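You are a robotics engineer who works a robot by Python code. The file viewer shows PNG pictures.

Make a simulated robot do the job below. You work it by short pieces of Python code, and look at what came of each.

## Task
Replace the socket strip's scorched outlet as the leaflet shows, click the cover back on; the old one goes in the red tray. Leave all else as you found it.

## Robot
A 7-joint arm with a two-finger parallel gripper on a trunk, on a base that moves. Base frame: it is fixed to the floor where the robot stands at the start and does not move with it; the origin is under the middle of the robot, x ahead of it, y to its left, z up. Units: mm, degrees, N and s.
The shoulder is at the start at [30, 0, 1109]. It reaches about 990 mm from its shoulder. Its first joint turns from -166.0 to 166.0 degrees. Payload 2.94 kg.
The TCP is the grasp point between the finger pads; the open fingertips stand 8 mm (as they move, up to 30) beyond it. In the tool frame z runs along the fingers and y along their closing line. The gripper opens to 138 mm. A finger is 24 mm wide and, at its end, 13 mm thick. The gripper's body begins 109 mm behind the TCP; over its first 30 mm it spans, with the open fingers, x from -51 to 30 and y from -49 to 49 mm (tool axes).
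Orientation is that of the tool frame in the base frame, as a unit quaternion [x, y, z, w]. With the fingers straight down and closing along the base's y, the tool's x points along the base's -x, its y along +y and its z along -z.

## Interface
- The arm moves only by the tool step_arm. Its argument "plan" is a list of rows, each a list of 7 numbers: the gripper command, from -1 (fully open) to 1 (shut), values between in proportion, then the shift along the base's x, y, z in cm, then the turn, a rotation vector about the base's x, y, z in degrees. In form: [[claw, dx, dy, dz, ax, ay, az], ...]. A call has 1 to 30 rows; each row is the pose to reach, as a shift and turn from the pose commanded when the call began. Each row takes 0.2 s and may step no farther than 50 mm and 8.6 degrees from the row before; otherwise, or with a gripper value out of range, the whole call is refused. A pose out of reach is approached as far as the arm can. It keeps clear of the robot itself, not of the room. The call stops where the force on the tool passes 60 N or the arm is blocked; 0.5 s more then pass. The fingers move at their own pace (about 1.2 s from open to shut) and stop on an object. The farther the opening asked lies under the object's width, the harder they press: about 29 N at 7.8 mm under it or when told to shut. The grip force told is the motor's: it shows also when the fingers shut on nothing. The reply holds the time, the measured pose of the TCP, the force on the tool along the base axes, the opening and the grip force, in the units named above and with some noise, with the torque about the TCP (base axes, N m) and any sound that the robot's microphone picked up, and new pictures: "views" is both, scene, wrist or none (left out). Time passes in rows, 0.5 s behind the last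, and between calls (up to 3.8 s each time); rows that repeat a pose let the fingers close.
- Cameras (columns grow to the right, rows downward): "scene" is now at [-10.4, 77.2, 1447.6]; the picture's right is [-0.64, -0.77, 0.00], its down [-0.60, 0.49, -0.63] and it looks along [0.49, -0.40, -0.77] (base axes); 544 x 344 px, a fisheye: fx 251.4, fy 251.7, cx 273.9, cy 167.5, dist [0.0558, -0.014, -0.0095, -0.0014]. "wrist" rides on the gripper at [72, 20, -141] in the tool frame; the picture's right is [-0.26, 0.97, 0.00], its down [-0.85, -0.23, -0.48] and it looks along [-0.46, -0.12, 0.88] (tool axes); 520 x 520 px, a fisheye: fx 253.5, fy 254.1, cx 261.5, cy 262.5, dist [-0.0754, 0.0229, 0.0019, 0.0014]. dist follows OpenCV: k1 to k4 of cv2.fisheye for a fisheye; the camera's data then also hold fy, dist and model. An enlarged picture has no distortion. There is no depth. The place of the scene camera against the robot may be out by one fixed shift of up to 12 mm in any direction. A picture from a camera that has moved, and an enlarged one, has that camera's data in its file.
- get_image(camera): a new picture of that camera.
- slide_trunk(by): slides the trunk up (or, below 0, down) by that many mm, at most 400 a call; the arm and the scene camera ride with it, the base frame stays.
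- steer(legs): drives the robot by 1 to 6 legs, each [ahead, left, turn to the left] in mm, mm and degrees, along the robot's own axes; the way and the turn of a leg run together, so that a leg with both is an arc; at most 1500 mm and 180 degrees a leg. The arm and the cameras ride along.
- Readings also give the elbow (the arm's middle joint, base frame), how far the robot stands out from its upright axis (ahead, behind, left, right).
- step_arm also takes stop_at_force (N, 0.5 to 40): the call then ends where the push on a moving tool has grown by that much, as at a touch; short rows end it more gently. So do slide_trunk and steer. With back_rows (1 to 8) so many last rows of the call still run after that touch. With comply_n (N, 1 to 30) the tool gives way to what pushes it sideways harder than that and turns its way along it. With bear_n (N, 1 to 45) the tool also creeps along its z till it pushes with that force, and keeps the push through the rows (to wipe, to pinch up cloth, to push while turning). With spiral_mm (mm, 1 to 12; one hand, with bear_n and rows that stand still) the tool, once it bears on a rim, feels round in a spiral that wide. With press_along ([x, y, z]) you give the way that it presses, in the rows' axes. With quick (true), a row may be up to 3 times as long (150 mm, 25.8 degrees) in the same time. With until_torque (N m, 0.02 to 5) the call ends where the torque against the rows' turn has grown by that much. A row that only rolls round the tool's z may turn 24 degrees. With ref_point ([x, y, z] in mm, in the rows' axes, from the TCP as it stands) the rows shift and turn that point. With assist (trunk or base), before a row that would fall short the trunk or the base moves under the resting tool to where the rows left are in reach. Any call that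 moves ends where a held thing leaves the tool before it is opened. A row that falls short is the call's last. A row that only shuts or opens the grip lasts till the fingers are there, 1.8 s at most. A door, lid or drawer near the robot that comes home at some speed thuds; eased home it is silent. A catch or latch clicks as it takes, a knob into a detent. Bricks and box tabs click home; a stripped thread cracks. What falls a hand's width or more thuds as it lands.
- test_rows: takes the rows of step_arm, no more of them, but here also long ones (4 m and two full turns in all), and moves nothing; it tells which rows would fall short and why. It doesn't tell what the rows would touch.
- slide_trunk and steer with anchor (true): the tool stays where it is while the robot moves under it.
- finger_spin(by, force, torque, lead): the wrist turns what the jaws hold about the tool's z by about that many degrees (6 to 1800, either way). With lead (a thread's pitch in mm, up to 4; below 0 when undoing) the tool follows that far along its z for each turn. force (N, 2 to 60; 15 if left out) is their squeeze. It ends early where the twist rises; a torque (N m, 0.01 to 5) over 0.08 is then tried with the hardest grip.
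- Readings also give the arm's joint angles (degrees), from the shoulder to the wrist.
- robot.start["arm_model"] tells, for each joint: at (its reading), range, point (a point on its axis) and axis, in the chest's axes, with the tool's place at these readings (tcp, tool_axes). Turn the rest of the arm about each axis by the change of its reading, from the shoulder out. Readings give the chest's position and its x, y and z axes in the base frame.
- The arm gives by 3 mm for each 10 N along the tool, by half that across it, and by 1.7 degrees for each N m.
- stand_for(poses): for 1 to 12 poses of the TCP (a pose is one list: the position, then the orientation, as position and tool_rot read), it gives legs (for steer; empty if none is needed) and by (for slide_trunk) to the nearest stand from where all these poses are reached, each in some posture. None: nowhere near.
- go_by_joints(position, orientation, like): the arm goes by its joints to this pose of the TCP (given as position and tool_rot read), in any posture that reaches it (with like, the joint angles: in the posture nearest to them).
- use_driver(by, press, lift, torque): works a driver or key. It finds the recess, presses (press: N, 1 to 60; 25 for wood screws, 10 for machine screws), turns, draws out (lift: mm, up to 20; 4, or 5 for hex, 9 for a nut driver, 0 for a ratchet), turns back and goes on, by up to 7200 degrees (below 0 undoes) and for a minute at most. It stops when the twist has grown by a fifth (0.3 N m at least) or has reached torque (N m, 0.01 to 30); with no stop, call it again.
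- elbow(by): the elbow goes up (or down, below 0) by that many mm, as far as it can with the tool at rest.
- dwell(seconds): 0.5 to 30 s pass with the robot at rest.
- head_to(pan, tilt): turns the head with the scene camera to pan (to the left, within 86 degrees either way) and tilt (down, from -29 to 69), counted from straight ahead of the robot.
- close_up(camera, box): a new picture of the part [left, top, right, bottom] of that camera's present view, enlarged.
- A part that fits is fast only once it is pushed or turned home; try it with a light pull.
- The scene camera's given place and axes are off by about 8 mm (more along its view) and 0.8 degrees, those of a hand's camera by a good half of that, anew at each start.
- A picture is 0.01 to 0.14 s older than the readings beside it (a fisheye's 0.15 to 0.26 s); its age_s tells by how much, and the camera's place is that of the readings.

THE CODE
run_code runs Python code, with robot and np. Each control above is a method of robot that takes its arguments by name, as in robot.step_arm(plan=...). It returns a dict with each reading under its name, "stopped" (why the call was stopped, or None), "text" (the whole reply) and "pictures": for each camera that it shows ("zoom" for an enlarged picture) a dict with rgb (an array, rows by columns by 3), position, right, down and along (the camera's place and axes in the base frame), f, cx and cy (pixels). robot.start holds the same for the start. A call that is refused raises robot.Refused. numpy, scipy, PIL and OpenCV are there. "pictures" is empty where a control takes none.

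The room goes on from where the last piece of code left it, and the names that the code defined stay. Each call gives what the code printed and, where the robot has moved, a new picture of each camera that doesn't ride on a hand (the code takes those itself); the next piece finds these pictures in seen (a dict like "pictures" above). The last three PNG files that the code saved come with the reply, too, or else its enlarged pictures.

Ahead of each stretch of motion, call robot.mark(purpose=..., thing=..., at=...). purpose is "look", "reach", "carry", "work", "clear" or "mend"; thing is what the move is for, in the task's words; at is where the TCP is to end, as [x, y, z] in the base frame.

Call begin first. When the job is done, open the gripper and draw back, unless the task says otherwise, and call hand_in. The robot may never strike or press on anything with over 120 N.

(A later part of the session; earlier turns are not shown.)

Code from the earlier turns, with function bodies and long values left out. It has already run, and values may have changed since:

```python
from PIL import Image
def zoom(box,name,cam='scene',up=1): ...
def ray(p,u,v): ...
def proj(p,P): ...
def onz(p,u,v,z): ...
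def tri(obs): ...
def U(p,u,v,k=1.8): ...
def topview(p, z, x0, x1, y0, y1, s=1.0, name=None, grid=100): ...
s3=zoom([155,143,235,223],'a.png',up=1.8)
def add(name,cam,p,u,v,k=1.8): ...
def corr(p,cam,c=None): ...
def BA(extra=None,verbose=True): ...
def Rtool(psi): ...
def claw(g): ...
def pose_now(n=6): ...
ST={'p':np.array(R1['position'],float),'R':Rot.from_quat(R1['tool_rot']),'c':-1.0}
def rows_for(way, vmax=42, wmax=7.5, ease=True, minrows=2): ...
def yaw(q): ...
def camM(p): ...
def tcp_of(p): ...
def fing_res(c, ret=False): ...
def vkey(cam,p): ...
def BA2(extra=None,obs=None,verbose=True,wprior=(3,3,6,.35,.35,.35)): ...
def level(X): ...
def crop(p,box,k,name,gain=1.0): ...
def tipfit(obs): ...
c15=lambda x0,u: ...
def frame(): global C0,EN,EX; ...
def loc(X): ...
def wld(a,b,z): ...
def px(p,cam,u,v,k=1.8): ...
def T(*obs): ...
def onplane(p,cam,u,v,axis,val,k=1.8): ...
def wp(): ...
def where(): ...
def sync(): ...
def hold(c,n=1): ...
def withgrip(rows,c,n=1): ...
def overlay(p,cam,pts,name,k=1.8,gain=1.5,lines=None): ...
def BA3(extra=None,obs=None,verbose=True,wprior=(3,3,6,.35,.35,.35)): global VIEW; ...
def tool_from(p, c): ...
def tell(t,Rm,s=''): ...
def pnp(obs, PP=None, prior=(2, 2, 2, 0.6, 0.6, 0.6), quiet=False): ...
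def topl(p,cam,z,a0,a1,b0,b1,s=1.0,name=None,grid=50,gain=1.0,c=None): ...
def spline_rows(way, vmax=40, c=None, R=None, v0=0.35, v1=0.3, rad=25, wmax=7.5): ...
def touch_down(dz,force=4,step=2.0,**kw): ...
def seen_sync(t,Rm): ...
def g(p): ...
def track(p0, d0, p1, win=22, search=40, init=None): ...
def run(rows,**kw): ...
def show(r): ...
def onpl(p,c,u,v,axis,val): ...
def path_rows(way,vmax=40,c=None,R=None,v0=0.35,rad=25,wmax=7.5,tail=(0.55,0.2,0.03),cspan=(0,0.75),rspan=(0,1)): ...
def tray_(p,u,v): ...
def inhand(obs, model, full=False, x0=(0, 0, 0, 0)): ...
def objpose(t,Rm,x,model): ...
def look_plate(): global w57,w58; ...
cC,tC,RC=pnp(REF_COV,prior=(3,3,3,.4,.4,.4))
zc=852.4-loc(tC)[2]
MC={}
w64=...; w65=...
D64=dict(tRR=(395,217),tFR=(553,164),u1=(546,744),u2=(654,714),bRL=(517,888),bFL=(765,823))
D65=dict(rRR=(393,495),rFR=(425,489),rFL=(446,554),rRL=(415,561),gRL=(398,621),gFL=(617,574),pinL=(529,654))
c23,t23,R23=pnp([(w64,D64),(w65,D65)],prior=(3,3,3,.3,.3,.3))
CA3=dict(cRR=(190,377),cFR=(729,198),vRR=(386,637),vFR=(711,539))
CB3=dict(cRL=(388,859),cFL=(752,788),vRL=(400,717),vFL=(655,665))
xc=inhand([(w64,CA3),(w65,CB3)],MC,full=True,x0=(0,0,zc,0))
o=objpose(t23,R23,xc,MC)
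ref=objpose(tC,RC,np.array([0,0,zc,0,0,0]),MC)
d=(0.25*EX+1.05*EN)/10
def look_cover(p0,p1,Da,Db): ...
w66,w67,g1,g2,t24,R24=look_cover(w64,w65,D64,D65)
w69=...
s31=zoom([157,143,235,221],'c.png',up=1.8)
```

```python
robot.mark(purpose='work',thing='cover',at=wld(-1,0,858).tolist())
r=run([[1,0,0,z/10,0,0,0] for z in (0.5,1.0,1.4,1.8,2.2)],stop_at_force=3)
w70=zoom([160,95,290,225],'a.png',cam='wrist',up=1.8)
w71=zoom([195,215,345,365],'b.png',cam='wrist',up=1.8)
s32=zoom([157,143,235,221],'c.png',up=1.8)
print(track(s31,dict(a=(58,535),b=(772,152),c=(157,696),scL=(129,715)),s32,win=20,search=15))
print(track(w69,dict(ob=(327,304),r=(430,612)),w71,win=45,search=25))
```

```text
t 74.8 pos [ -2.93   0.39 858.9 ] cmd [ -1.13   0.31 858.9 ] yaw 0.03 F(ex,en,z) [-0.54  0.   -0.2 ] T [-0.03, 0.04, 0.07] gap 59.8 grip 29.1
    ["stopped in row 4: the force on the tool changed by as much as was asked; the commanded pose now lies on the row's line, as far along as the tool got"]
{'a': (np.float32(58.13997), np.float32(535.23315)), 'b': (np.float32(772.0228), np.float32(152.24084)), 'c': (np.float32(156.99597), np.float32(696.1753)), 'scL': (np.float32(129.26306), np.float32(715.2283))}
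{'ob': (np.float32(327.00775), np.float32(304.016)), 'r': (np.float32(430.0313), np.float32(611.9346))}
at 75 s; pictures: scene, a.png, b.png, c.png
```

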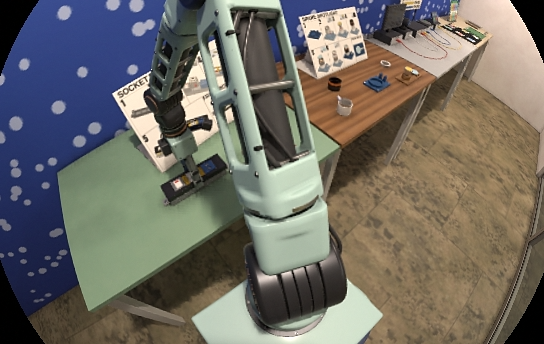

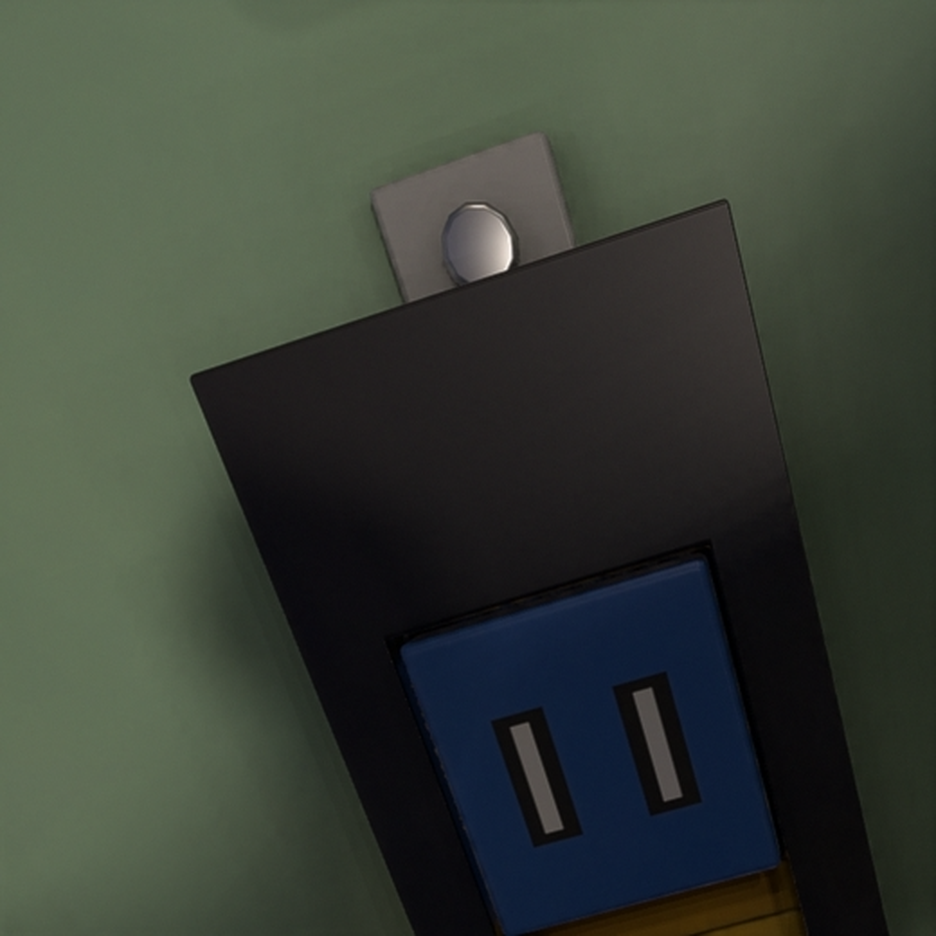

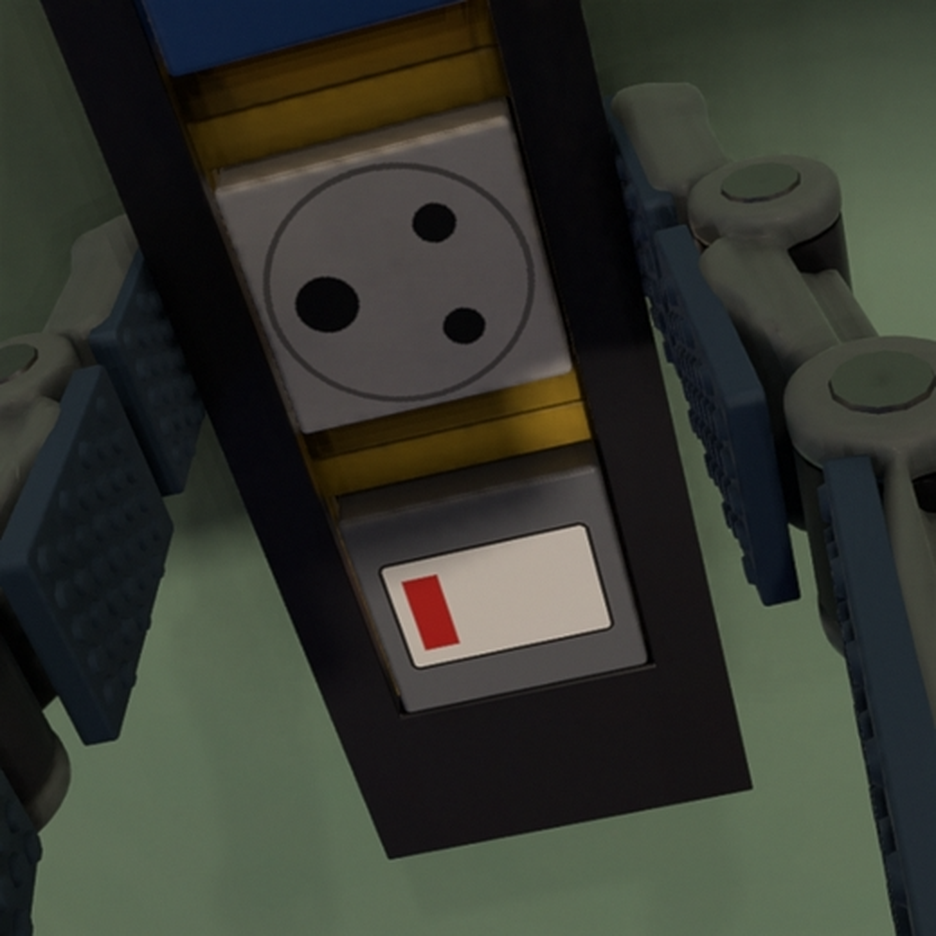

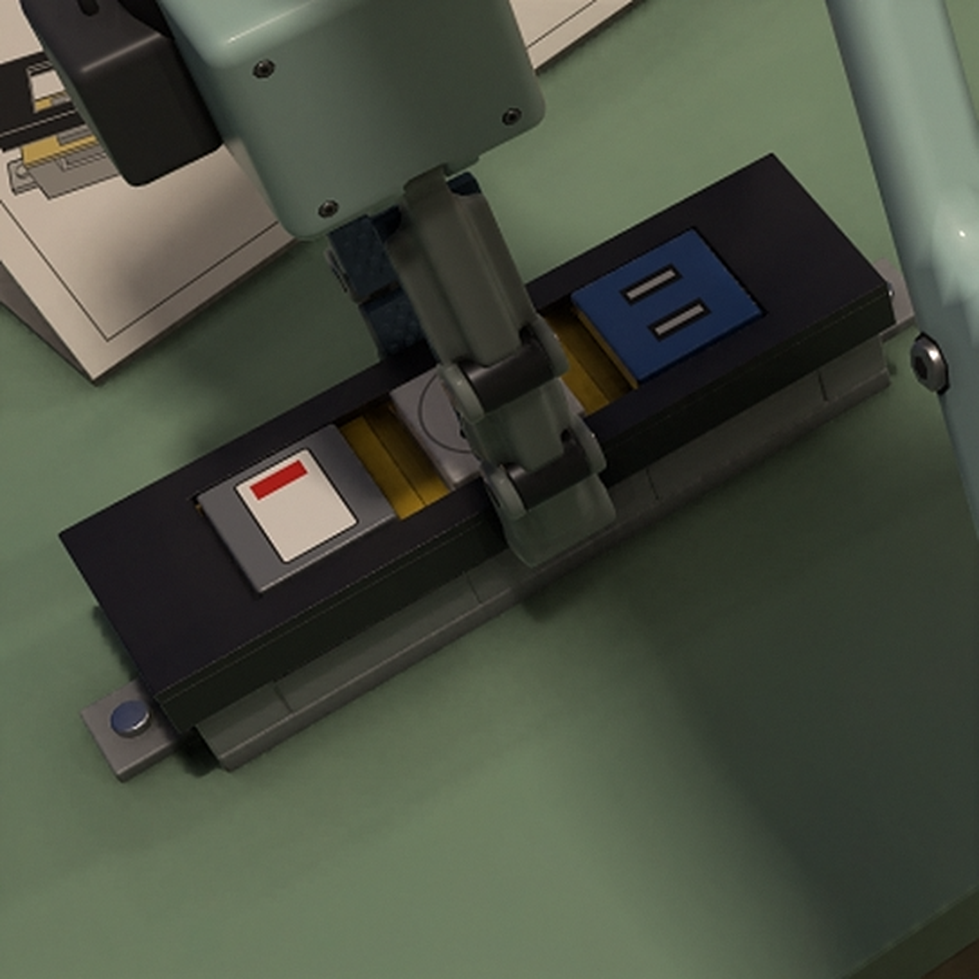

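```python
END=wld(110,-90,985)
robot.mark(purpose='clear',thing='cover',at=END.tolist())
r=run(hold(claw(76)))
r=run(path_rows([wld(-1,0,930),END],c=-1.0,rad=45,vmax=40,cspan=(0.15,0.8)))
s33=zoom([155,143,235,223],'a.png',up=1.8)
t,Rm,W30=where()
Image.fromarray(W30['rgb']).resize((1040,1040),Image.LANCZOS).save('b.png')
print(track(s3,dict(cFL=(184,683),cRL=(85,524),cRR=(778,151),cFR=(895,281),scL=(155,699),leaf=(120,372),red=(299,470),usb=(675,296)),s33,win=24,search=15))
uv=proj(corr(W30,'w'),wld(255,-37,830))[0]
zoom([int(uv[0]-70),max(0,int(uv[1]-70)),int(uv[0]+70),int(uv[1]+70)],'c.png',cam='wrist',up=1.5);
```

```text
t 75.3 pos [ -2.93   0.39 858.9 ] cmd [ -1.13   0.31 858.9 ] yaw 0.03 F(ex,en,z) [-0.3 -0.2 -0.2] T [-0.03, 0.01, -0.01] gap 76.4 grip 0.1
    ['mean force: [0.42, -0.12, 0.0]']
t 77.3 pos [108.27 -91.97 983.6 ] cmd [110. -90. 985.] yaw 0.19 F(ex,en,z) [ 0.72 -1.15 -0.5 ] T [0.02, -0.02, -0.01] gap 138.3 grip 0.0
cam-TCP [ 657.79 -136.41  981.93] local [108.97 -90.53 981.93] yaw -67.84 tilt(ex,en) [-0.04  0.23]
{'cFL': (np.float32(182.70062), np.float32(680.5305)), 'cRL': (np.float32(83.82207), np.float32(520.2462)), 'cRR': (np.float32(778.1426), np.float32(148.96576)), 'cFR': (np.float32(894.14417), np.float32(278.80664)), 'scL': (np.float32(153.72845), np.float32(696.56665)), 'leaf': (np.float32(118.95929), np.float32(369.8047)), 'red': (np.float32(298.57092), np.float32(466.92468)), 'usb': (np.float32(671.00806), np.float32(295.99365))}
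at 77 s; pictures: scene, a.png, b.png, c.png
```

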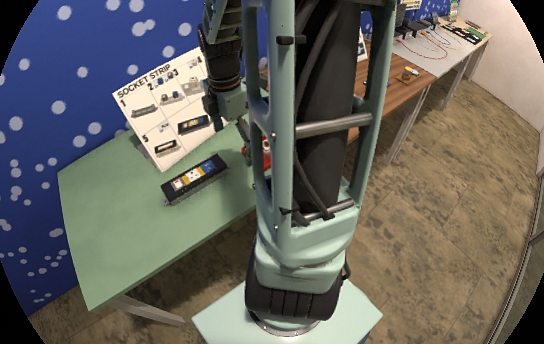

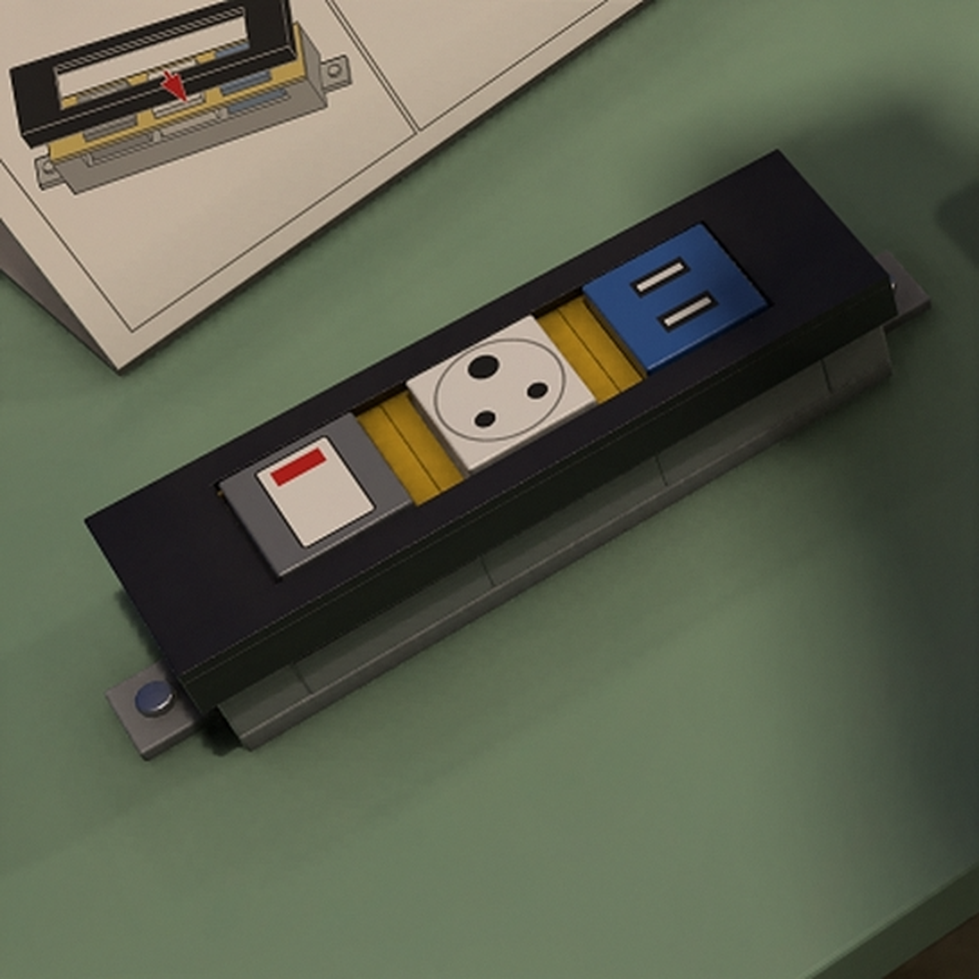

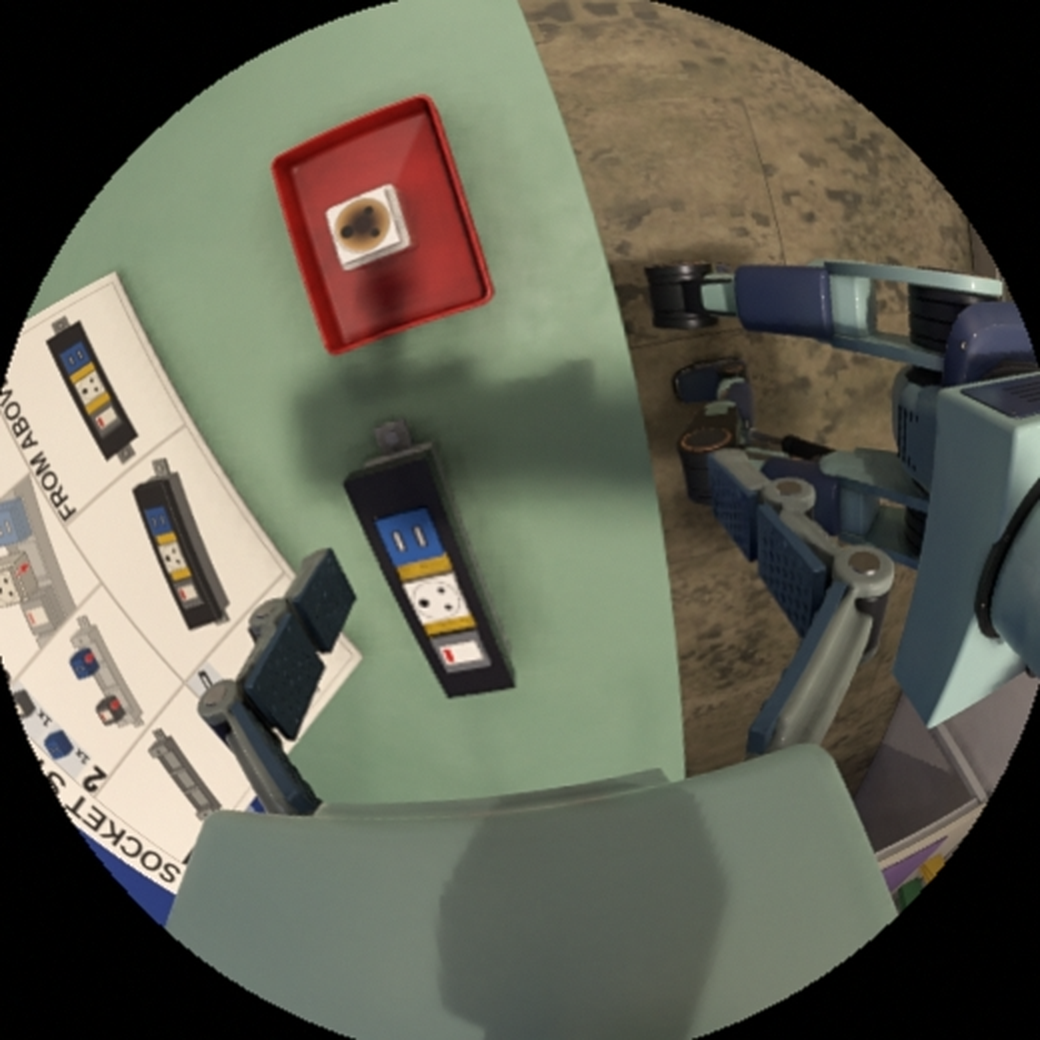

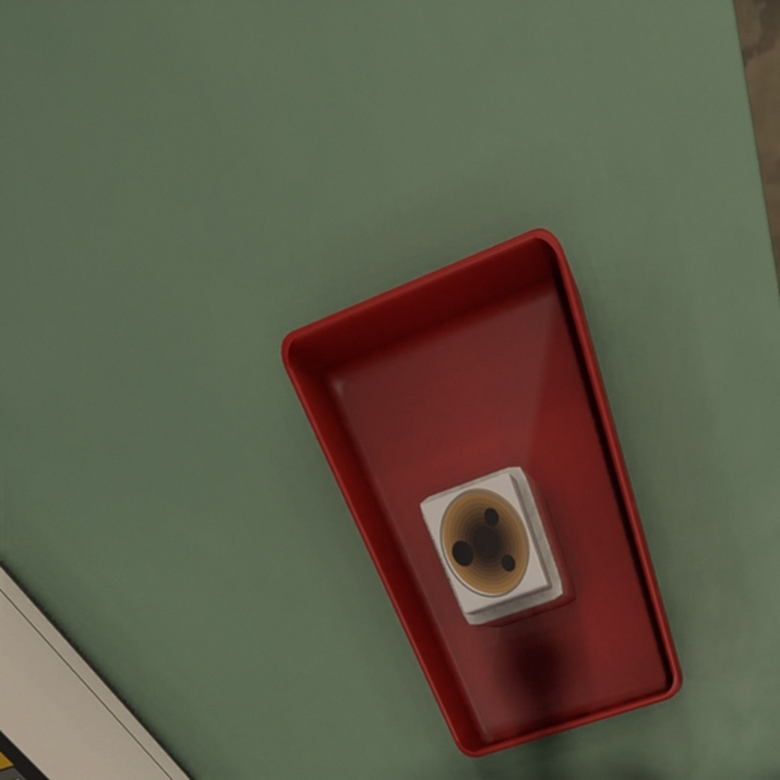

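Request:
hand_in()

```text
Handed in.
```

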